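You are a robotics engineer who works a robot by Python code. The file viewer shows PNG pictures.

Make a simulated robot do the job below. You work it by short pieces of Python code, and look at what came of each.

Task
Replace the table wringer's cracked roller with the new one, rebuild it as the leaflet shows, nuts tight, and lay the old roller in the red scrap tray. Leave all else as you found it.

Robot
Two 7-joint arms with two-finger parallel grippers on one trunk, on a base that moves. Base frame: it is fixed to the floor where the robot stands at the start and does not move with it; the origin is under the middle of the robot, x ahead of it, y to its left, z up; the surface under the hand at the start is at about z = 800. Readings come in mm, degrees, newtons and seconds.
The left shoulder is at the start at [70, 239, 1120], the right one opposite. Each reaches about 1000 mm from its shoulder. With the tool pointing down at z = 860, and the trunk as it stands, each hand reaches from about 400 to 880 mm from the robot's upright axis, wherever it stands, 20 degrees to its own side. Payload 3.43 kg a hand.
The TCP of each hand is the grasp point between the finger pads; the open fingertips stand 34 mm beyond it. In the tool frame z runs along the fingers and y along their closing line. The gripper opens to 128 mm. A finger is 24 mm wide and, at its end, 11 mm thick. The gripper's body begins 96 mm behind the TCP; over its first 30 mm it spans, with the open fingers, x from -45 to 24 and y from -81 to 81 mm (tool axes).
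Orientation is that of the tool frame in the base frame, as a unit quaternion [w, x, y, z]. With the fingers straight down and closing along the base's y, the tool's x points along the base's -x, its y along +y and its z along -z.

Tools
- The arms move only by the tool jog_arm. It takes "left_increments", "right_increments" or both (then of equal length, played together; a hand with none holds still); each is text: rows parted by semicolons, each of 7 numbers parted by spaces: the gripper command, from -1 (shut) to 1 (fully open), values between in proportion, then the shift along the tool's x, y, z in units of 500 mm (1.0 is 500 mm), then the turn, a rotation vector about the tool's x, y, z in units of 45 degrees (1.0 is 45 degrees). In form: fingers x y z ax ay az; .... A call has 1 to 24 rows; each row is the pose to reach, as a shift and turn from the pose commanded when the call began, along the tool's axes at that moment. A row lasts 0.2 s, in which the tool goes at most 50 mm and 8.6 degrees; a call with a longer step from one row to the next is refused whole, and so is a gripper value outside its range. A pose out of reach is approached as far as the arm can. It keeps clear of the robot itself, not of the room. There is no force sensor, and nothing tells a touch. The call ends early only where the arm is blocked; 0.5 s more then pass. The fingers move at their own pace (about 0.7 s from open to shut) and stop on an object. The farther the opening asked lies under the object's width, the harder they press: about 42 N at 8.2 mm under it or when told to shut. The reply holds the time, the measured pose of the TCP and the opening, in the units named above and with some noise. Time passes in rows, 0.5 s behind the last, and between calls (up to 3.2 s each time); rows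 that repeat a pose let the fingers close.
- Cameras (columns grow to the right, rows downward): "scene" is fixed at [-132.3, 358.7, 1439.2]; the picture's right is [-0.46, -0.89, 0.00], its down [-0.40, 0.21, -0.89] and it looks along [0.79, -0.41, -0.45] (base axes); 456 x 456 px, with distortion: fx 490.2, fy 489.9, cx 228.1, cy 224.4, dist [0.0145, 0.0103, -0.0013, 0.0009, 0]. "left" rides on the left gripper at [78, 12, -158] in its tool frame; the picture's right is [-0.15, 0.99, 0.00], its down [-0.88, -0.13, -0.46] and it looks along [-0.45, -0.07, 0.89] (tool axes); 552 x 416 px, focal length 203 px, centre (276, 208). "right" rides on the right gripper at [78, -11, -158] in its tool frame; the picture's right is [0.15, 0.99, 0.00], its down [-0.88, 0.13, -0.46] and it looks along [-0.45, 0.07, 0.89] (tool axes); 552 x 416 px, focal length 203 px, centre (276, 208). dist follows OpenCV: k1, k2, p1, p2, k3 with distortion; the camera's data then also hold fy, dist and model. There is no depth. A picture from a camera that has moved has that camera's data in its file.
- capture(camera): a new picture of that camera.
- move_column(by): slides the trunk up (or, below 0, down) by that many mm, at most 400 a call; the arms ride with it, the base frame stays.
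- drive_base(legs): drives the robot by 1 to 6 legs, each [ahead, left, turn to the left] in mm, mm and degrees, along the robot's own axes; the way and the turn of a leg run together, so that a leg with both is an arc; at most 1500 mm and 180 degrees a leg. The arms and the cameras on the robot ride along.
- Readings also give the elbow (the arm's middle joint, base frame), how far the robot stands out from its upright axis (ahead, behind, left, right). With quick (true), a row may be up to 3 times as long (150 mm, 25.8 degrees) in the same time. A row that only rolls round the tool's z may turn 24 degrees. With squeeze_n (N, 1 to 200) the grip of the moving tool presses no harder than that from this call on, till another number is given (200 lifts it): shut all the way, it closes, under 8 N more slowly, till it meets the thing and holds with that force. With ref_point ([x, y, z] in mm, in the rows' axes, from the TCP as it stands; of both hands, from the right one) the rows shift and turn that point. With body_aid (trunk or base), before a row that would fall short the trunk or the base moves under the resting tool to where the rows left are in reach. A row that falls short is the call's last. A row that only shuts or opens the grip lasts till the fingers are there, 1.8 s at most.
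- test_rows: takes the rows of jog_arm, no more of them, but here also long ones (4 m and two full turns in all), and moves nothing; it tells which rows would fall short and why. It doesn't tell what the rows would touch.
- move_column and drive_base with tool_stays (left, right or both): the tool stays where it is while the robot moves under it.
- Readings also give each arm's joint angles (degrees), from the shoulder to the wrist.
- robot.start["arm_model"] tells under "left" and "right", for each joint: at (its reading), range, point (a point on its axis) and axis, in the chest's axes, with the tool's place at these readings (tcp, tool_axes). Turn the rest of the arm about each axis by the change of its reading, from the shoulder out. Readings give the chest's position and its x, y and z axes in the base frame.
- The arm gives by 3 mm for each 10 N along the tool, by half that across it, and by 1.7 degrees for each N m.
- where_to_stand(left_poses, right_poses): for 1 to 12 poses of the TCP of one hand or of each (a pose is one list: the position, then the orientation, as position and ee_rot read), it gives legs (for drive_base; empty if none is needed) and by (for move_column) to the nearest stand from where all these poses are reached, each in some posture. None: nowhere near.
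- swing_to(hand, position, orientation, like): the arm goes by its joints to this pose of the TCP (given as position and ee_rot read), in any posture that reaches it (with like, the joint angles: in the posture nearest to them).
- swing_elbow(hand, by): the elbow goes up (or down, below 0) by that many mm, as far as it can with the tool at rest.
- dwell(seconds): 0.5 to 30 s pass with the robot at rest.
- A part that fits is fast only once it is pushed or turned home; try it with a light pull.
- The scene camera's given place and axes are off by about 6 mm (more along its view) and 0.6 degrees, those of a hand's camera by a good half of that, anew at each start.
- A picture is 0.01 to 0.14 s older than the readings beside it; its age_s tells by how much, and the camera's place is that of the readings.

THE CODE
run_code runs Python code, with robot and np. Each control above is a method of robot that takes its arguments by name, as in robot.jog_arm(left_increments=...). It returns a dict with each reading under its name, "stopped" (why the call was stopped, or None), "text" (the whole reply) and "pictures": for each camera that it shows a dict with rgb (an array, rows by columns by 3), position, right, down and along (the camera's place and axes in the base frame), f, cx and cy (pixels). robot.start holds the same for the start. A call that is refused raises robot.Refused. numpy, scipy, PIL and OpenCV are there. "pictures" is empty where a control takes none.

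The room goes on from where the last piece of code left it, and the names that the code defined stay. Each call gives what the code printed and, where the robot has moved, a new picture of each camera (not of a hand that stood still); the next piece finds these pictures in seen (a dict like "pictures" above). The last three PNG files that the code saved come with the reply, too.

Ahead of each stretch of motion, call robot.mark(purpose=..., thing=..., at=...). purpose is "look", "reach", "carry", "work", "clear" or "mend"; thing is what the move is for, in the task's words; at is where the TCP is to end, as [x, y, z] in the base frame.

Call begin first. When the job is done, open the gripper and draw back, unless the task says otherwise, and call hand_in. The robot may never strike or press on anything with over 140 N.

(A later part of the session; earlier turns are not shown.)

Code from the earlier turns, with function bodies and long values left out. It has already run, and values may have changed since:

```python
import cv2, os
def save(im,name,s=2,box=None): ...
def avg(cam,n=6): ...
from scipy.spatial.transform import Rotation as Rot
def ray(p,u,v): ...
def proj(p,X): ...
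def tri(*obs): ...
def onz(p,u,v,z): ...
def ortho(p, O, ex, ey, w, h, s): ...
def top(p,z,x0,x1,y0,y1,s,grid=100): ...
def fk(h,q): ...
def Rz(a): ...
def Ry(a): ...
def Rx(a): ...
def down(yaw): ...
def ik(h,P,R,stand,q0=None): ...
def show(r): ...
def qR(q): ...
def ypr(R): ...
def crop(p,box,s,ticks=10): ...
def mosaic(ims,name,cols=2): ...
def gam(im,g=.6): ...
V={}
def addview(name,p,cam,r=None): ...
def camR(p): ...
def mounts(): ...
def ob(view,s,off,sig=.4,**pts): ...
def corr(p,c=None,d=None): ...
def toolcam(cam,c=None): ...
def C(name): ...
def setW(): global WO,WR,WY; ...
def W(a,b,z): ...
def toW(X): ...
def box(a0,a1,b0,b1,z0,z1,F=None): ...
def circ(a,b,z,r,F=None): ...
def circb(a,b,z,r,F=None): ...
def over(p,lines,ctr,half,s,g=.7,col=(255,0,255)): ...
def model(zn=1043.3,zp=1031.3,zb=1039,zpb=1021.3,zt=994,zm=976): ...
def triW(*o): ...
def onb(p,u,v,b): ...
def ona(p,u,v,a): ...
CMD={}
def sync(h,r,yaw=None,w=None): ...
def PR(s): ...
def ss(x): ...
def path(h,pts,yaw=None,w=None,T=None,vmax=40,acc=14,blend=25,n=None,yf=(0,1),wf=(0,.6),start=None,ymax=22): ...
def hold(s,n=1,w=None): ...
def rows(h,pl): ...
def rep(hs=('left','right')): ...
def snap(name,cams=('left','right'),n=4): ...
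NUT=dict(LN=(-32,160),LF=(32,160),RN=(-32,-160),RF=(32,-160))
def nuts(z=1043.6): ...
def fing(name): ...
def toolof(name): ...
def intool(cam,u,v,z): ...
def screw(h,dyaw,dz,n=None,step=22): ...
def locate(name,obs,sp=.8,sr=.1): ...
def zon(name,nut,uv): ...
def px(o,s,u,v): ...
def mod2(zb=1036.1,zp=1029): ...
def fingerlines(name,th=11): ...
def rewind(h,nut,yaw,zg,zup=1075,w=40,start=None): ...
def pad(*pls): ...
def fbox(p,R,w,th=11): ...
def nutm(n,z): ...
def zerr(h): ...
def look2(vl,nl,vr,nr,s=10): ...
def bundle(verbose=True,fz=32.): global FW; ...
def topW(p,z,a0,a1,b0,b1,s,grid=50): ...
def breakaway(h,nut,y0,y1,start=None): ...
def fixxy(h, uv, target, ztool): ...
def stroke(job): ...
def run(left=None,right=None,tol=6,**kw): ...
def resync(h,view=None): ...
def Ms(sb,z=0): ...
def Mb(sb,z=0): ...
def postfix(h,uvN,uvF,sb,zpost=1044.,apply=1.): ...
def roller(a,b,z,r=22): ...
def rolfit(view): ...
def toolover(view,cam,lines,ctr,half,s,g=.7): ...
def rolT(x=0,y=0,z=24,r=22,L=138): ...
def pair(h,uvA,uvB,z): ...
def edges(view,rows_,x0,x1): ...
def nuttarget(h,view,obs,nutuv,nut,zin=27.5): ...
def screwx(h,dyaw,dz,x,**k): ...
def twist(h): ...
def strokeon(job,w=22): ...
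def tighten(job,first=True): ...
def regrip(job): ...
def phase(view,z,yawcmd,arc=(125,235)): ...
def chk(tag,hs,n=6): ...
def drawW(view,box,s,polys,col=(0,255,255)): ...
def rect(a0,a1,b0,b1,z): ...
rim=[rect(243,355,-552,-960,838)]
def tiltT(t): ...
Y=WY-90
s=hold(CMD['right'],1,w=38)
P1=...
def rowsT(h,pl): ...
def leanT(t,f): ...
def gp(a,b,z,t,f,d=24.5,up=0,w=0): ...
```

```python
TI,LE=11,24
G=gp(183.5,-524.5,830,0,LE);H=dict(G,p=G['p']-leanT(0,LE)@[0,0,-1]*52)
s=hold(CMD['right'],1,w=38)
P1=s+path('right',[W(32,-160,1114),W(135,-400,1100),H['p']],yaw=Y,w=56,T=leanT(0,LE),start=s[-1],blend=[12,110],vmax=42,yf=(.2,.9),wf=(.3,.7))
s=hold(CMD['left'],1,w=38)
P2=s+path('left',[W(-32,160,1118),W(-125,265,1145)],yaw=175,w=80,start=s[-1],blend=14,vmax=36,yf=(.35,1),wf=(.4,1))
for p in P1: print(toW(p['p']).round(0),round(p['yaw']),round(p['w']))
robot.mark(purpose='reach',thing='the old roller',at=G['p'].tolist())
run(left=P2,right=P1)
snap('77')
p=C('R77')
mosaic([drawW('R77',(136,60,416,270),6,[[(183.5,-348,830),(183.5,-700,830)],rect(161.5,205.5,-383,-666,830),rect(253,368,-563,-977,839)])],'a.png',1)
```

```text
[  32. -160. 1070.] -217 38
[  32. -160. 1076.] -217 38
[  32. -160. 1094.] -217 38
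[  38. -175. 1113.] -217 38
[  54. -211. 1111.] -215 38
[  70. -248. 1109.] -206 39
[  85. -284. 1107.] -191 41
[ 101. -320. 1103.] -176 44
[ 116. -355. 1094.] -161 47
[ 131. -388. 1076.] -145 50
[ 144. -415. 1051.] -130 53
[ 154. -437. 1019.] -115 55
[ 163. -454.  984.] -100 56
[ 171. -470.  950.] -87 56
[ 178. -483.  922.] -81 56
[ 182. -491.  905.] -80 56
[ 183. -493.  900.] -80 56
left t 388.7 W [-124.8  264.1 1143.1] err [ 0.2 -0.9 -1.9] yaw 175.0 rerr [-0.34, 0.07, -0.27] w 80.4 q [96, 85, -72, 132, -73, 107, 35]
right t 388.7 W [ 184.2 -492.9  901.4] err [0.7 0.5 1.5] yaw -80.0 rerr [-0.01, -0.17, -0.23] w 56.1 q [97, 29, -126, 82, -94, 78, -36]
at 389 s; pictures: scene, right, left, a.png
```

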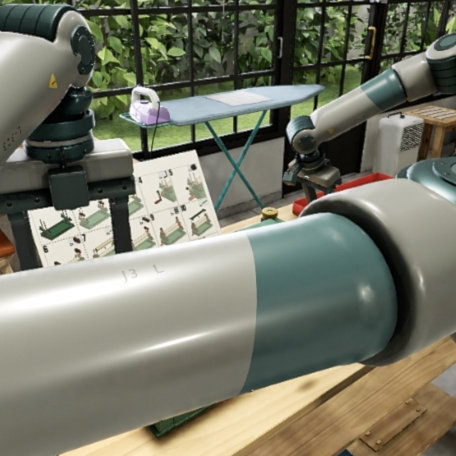

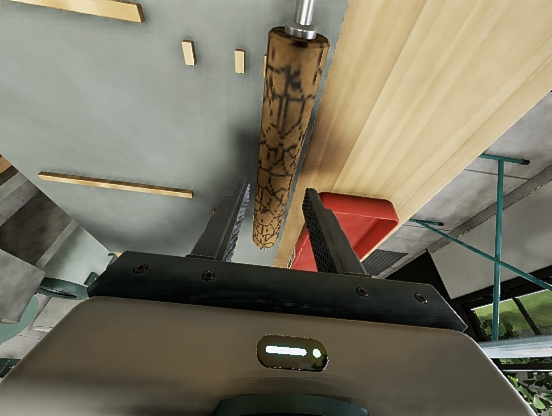

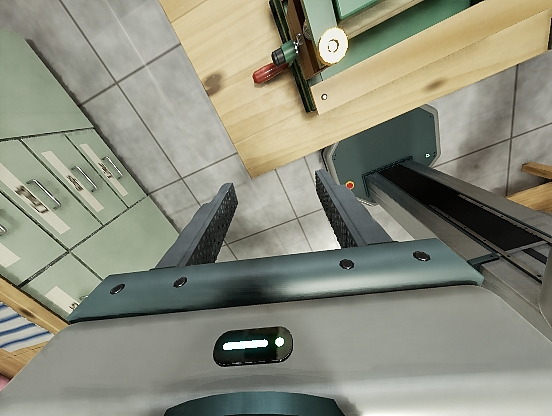

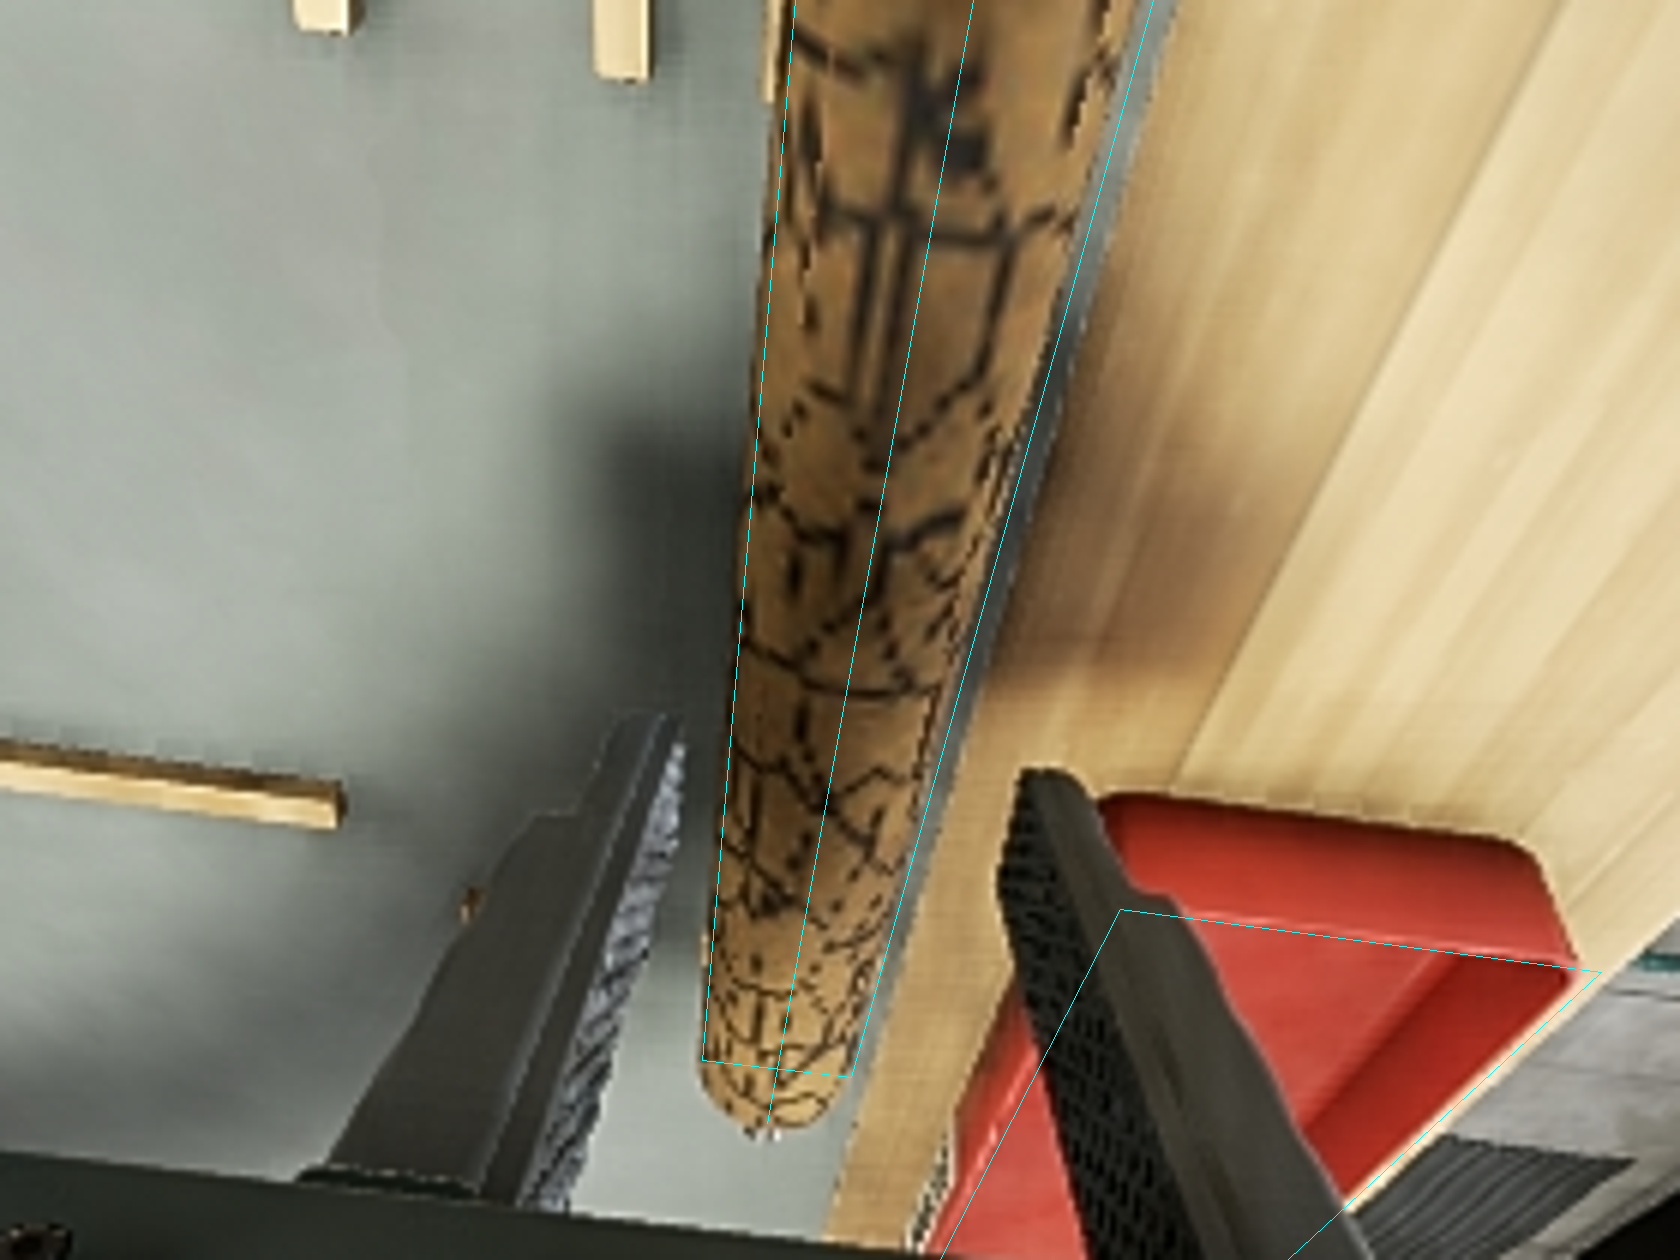

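```python
G=gp(182.3,-524.5,830,0,LE)
robot.mark(purpose='reach',thing='the old roller',at=G['p'].tolist())
pl=path('right',[G['p']],n=5)
run(right=pl+hold(pl[-1],2,w=0))
snap('78',cams=('right',))
E=gp(310,-768,827,TI,LE);print(toW(E['p']))
g=toW(CMD['right']['p']);e=toW(E['p'])
PC=path('right',[W(g[0],g[1],912),W(e[0]-6,e[1],918),W(e[0]-4,e[1],e[2]+46)],T=E['T'],blend=[28,20],vmax=32,acc=10,yf=(.2,.9))
for p in PC: print(toW(p['p']).round(0))
run(right=PC+path('right',[E['p']],start=PC[-1]),test=True)
```

```text
right t 390.9 W [ 183.3 -516.1  853.6] err [ 1.  -1.5  1.2] yaw -80.0 rerr [-0.06, 0.28, -0.07] w 43.4 q [92, 30, -124, 79, -98, 76, -37]
[ 305.7 -758.   849. ]
[ 182. -515.  857.]
[ 182. -515.  871.]
[ 183. -516.  895.]
[ 193. -537.  912.]
[ 207. -565.  913.]
[ 220. -593.  914.]
[ 234. -621.  915.]
[ 247. -649.  915.]
[ 261. -677.  916.]
[ 274. -706.  917.]
[ 288. -733.  917.]
[ 298. -754.  913.]
[ 301. -758.  900.]
[ 302. -758.  895.]
18 every row is in reach
at 391 s; pictures: scene, right
```

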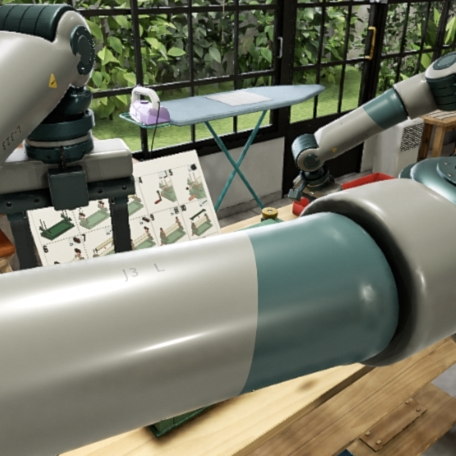

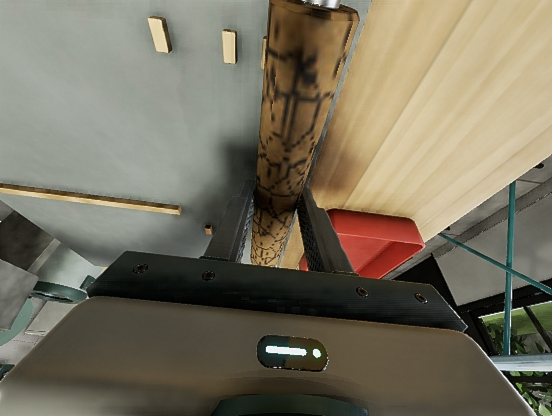

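```python
robot.mark(purpose='carry',thing='the old roller, to the red scrap tray',at=E['p'].tolist())
run(right=PC)
snap('79',cams=('right',))
p,R=toolof('R79');c=toW(p+R@[0,0,24.5]);print(c)
mosaic([drawW('R79',(126,0,426,270),6,[[(c[0],c[1]+176,c[2]),(c[0],c[1]-176,c[2])],rect(c[0]-22,c[0]+22,c[1]+141,c[1]-141,c[2]),rect(251,367,-563,-977,839),rect(254,364,-566,-974,803)])],'a.png',1)
```

```text
right t 394.3 W [ 302.5 -760.6  894.7] err [ 0.8 -2.5 -0.3] yaw -80.0 rerr [0.1, 0.25, 0.24] w 43.4 q [86, 35, -117, 39, -96, 62, -76]
[ 309.3 -770.2  871.8]
at 394 s; pictures: scene, right, a.png
```

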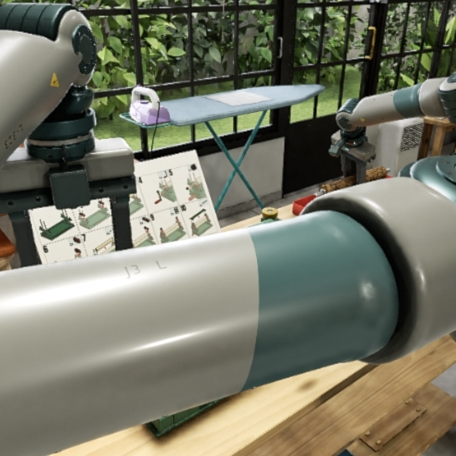

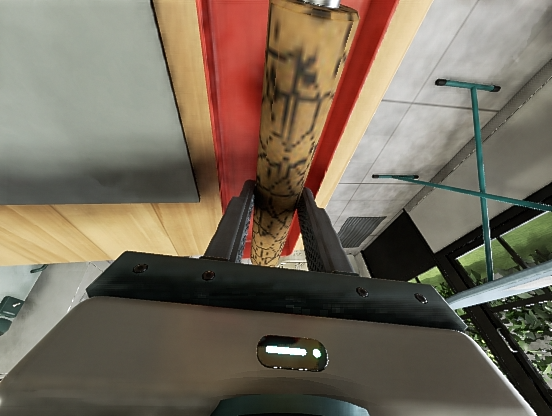

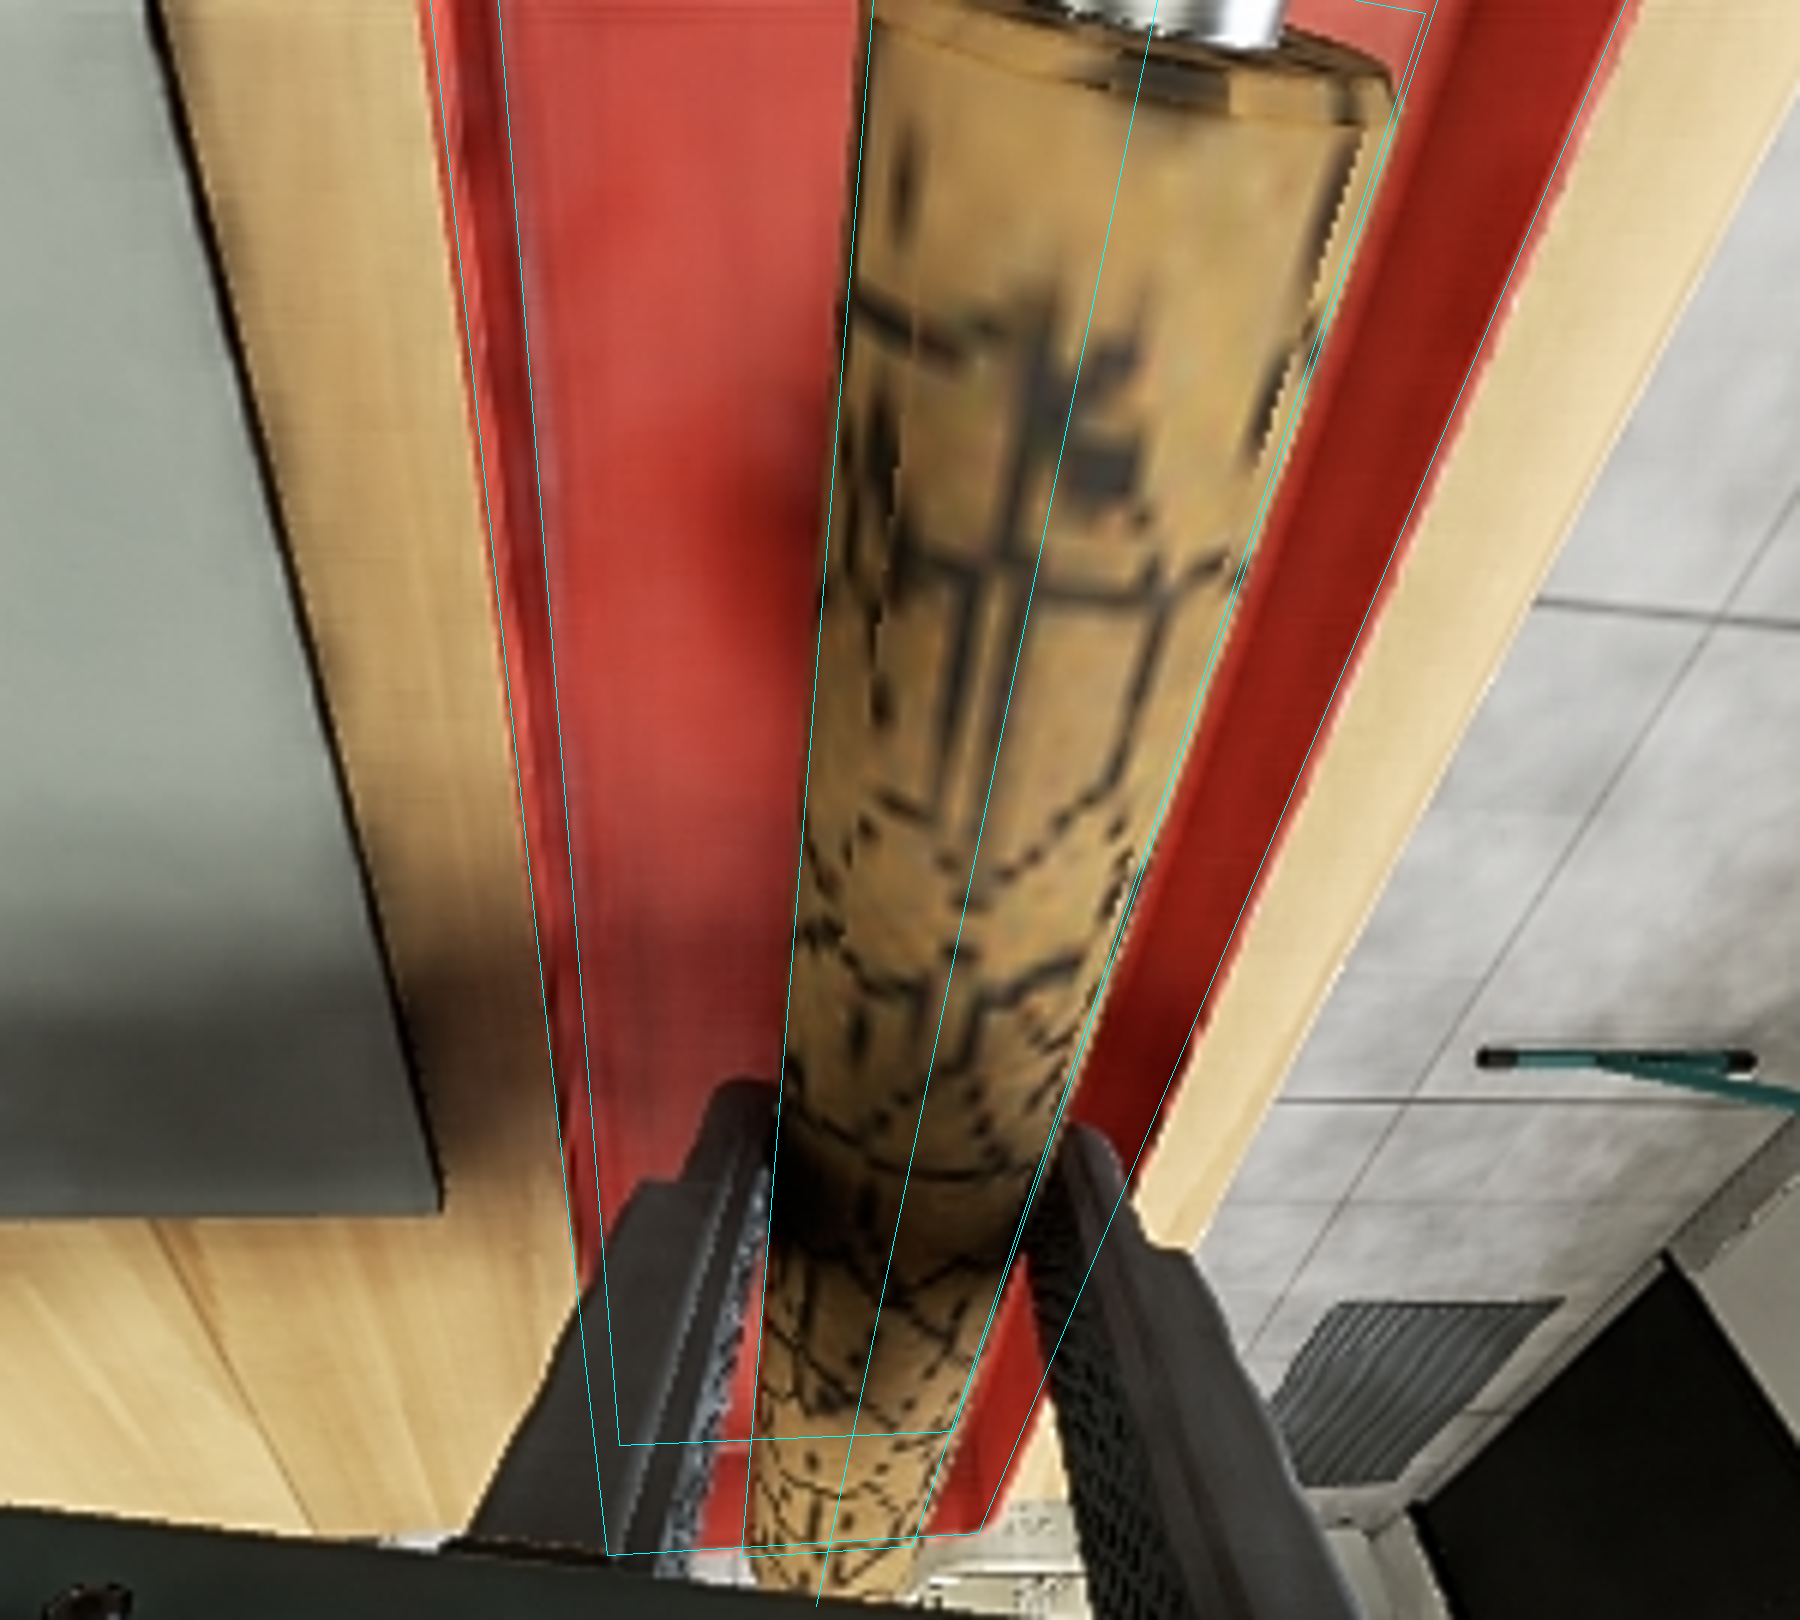

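```python
E=gp(308,-767,826,TI,LE)
robot.mark(purpose='carry',thing='the old roller, into the red scrap tray',at=E['p'].tolist())
run(right=path('right',[E['p']],n=6,acc=8))
print(zerr('right'))
snap('80',cams=('right',))
```

```text
right t 395.9 W [ 306.6 -758.4  849.1] err [ 2.9 -1.3  1.1] yaw -80.0 rerr [0.05, -0.08, 0.23] w 43.4 q [81, 32, -116, 31, -95, 58, -78]
0.9721585846272092
at 396 s; pictures: scene, right
```

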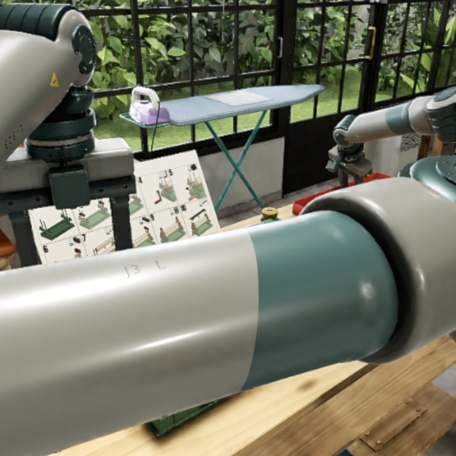

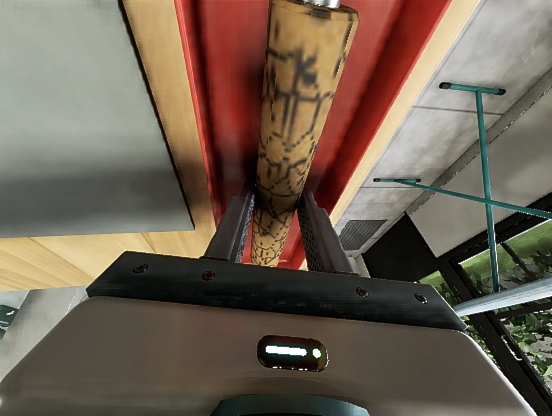

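```python
s=hold(CMD['right'],2,w=55);ax=PR(CMD['right'])@[0,0,1]
fin=W(70,-450,1130)
PB=s+path('right',[s[-1]['p']-ax*85,fin],yaw=WY-20,T=np.eye(3),w=80,start=s[-1],blend=25,vmax=40,acc=10,yf=(.33,1),wf=(.4,.9))
for p in PB: print(toW(p['p']).round(0),round(p['yaw']),round(p['w']))
robot.mark(purpose='clear',thing='the old roller',at=fin.tolist())
run(right=PB)
snap('81')
mosaic([cv2.resize(V['R81']['rgb'],None,fx=3,fy=3,interpolation=cv2.INTER_CUBIC)],'a.png',1)
mosaic([topW(C('R81'),830,200,420,-1020,-500,3)],'b.png',1)
```

```text
[ 304. -757.  848.] -80 55
[ 304. -757.  848.] -80 55
[ 303. -755.  852.] -80 55
[ 301. -750.  864.] -80 55
[ 297. -740.  885.] -80 55
[ 290. -727.  913.] -80 55
[ 274. -704.  938.] -80 55
[ 254. -678.  957.] -80 55
[ 233. -653.  977.] -77 56
[ 212. -627.  996.] -70 59
[ 192. -601. 1016.] -63 61
[ 171. -576. 1035.] -55 64
[ 150. -550. 1054.] -47 67
[ 130. -525. 1074.] -40 70
[ 109. -499. 1093.] -32 73
[  92. -478. 1109.] -24 76
[  80. -462. 1121.] -17 79
[  72. -453. 1128.] -12 80
[  70. -450. 1130.] -10 80
right t 400.7 W [  70.4 -452.2 1128.6] err [ 0.4 -2.2 -1.4] yaw -10.0 rerr [0.14, 0.08, -0.06] w 79.3 q [116, 48, -109, 108, -73, 86, -104]
at 401 s; pictures: scene, right, a.png, b.png
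```

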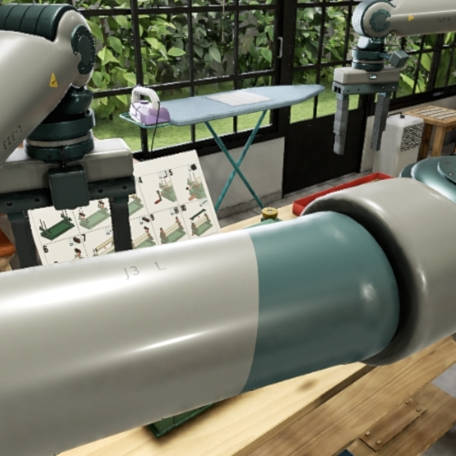

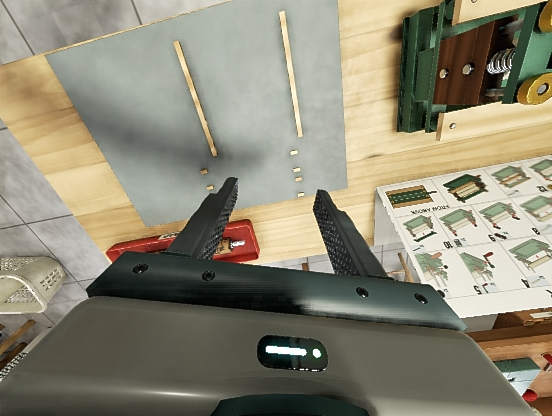

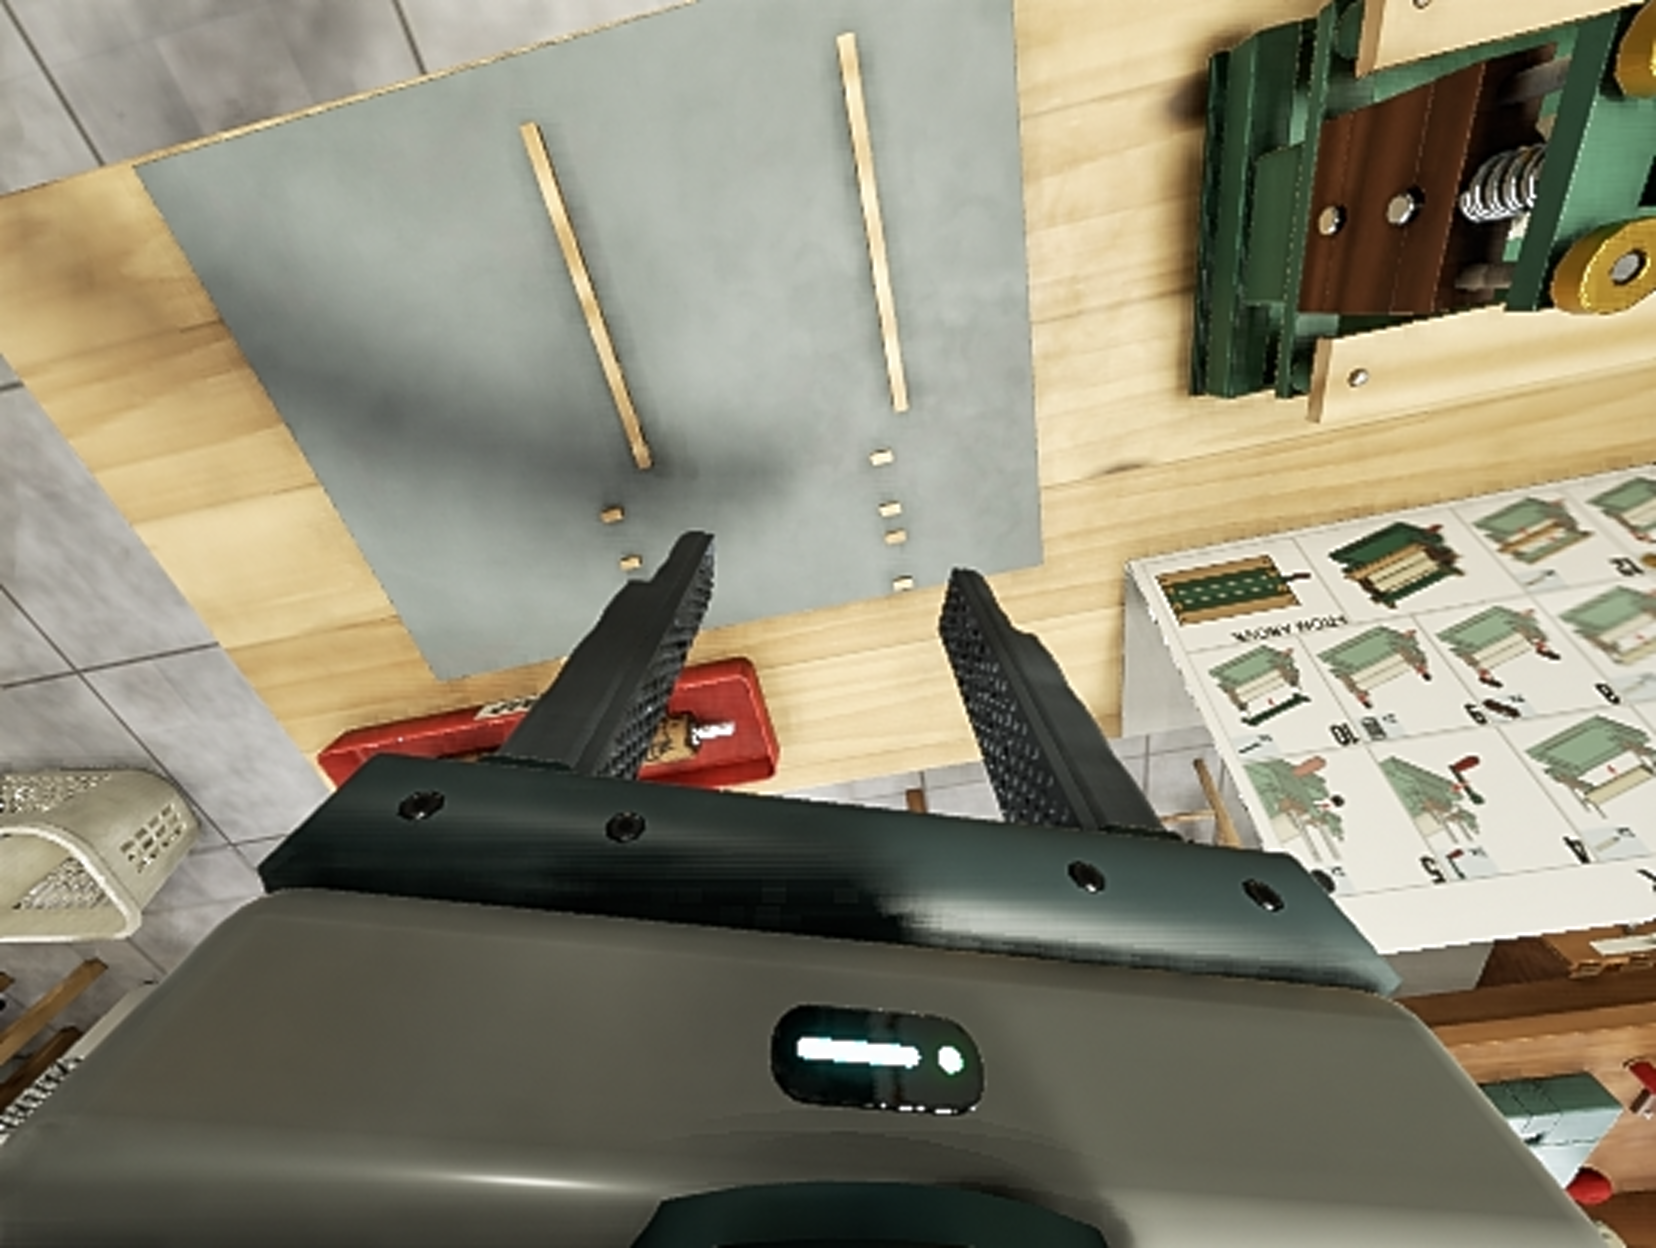

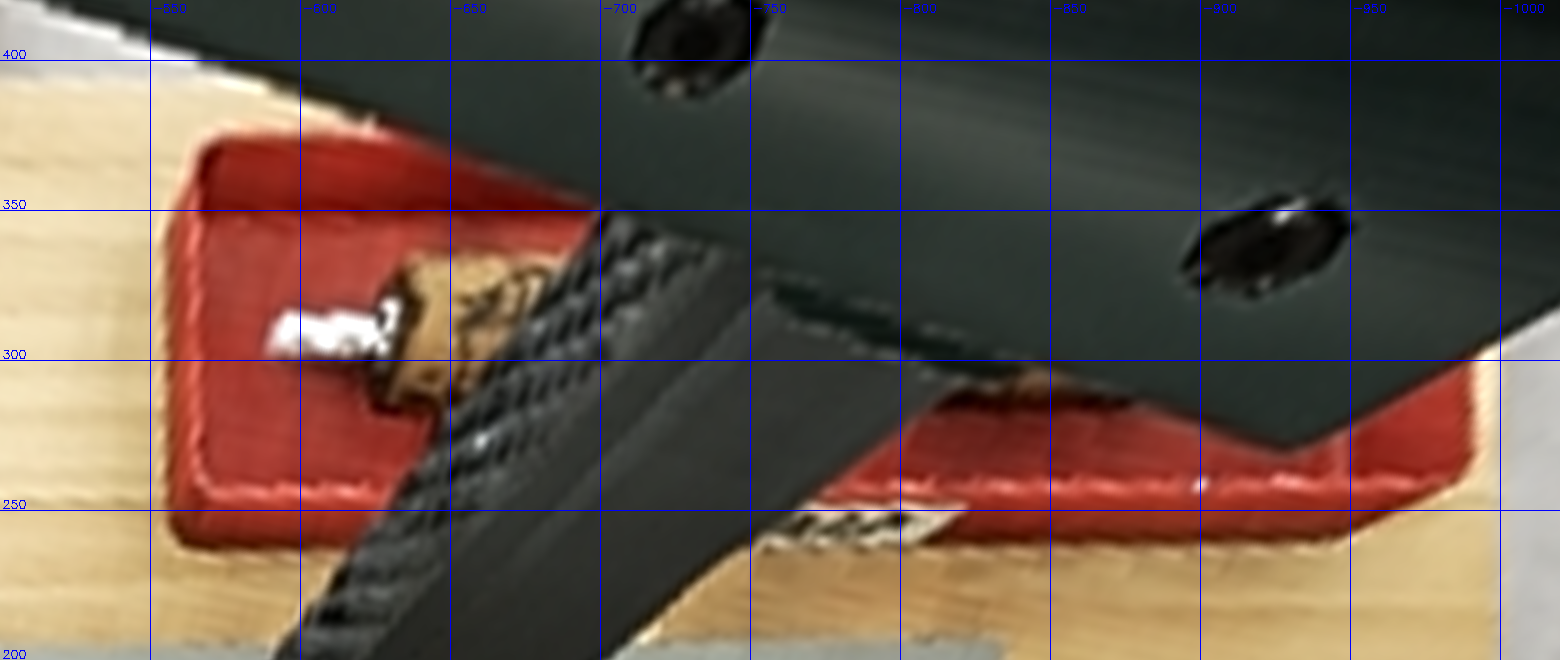

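```python
sc=avg('scene',6);im=sc['rgb'] if isinstance(sc,dict) else sc
snap('82')
mosaic([crop(V['S']['rgb'],(250,198,290,228),20),crop(im,(250,198,290,228),20)],'a.png',2)
def nm(n): return [[tuple(toW(q)) for q in circ(*NUT[n],1045,14.8)[0]]] if False else [[(NUT[n][0]+14.6*np.cos(t),NUT[n][1]+14.6*np.sin(t),1045) for t in np.linspace(0,6.2832,40)]]
mosaic([drawW('R82',(392,0,552,150),6,nm('RF')+nm('RN')),drawW('L82',(240,0,400,150),6,nm('LF')+nm('LN'))],'b.png',2)
mosaic([cv2.resize(V['S']['rgb'],None,fx=2,fy=2,interpolation=cv2.INTER_CUBIC),cv2.resize(im,None,fx=2,fy=2,interpolation=cv2.INTER_CUBIC)],'c.png',2)
```

```text
at 401 s; pictures: a.png, b.png, c.png
```

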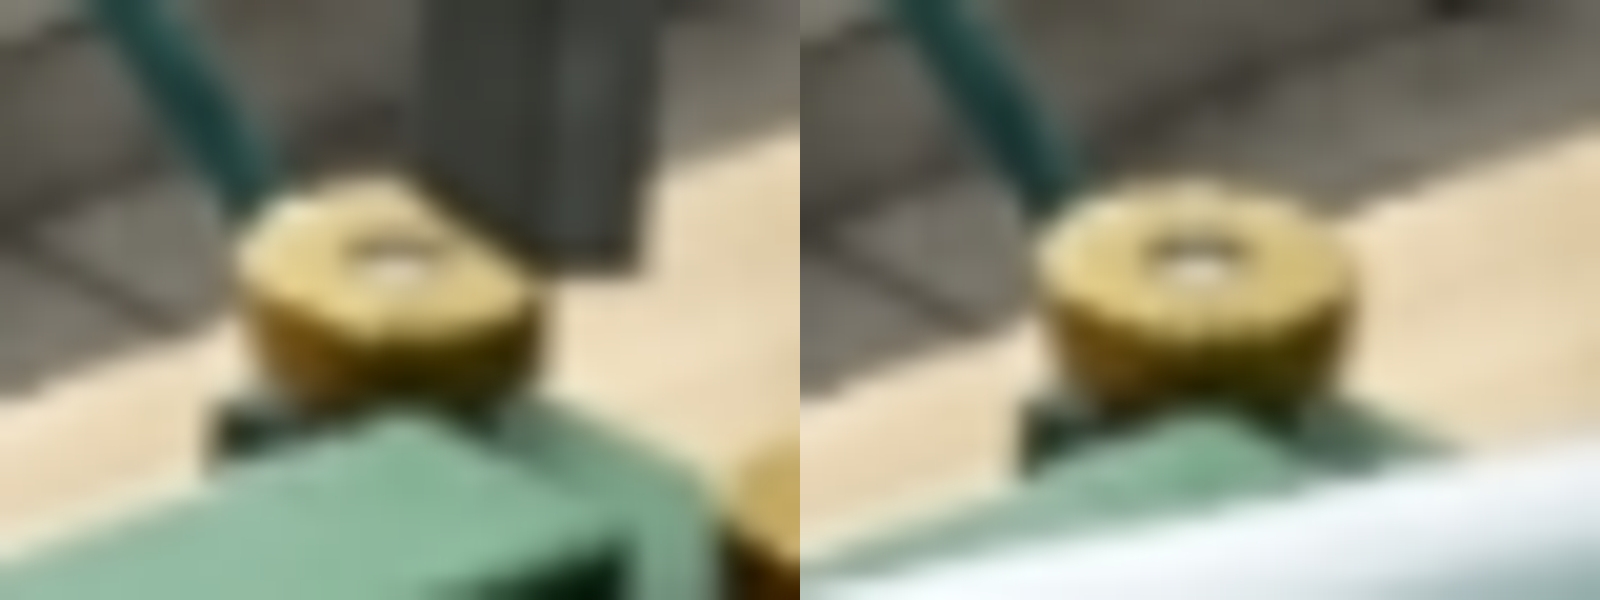

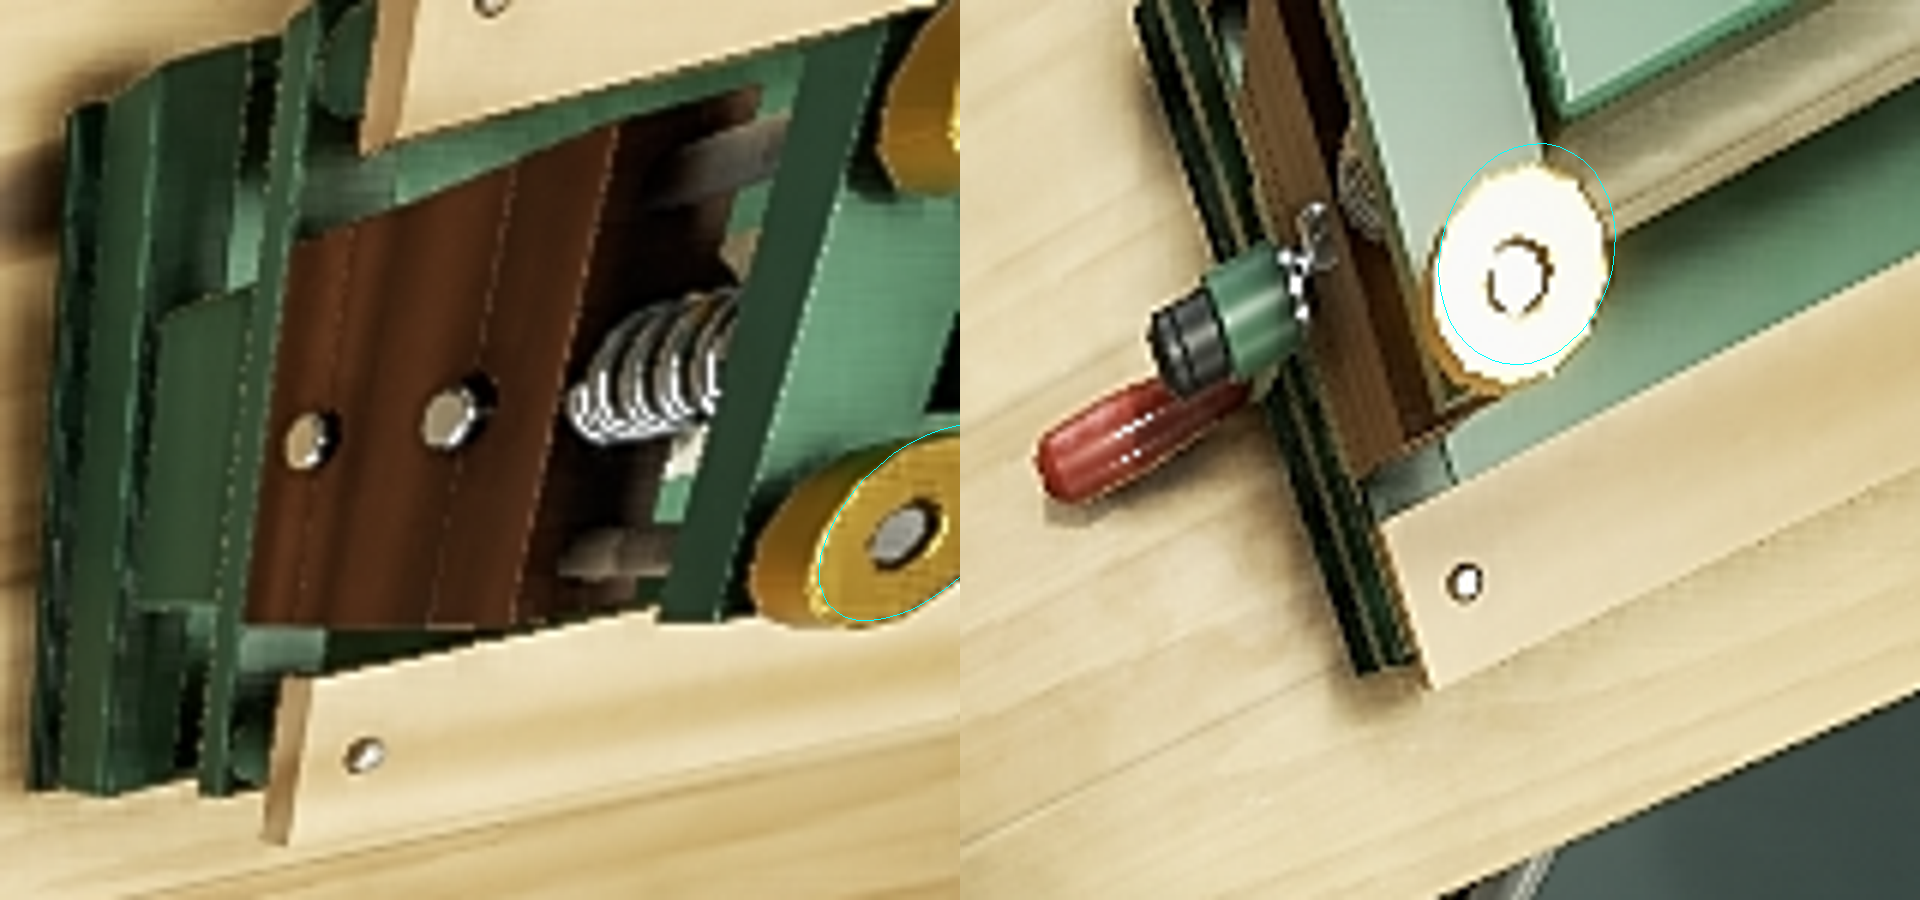

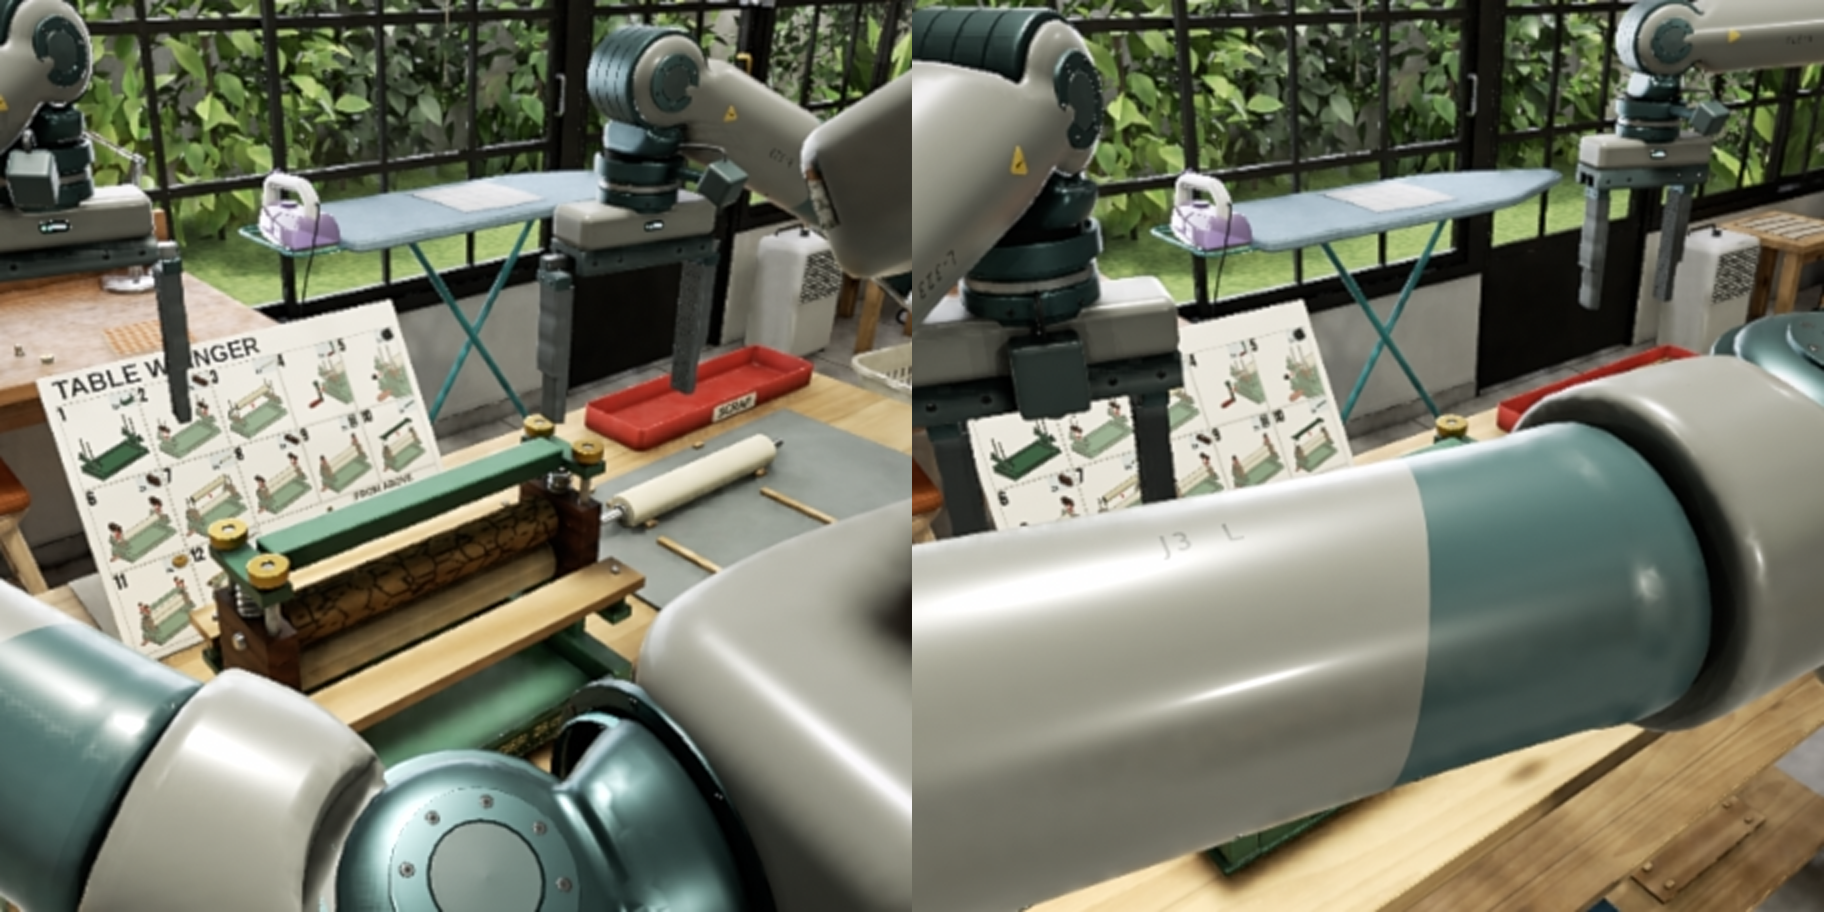

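Request:
hand_in()

```text
Handed in.
```

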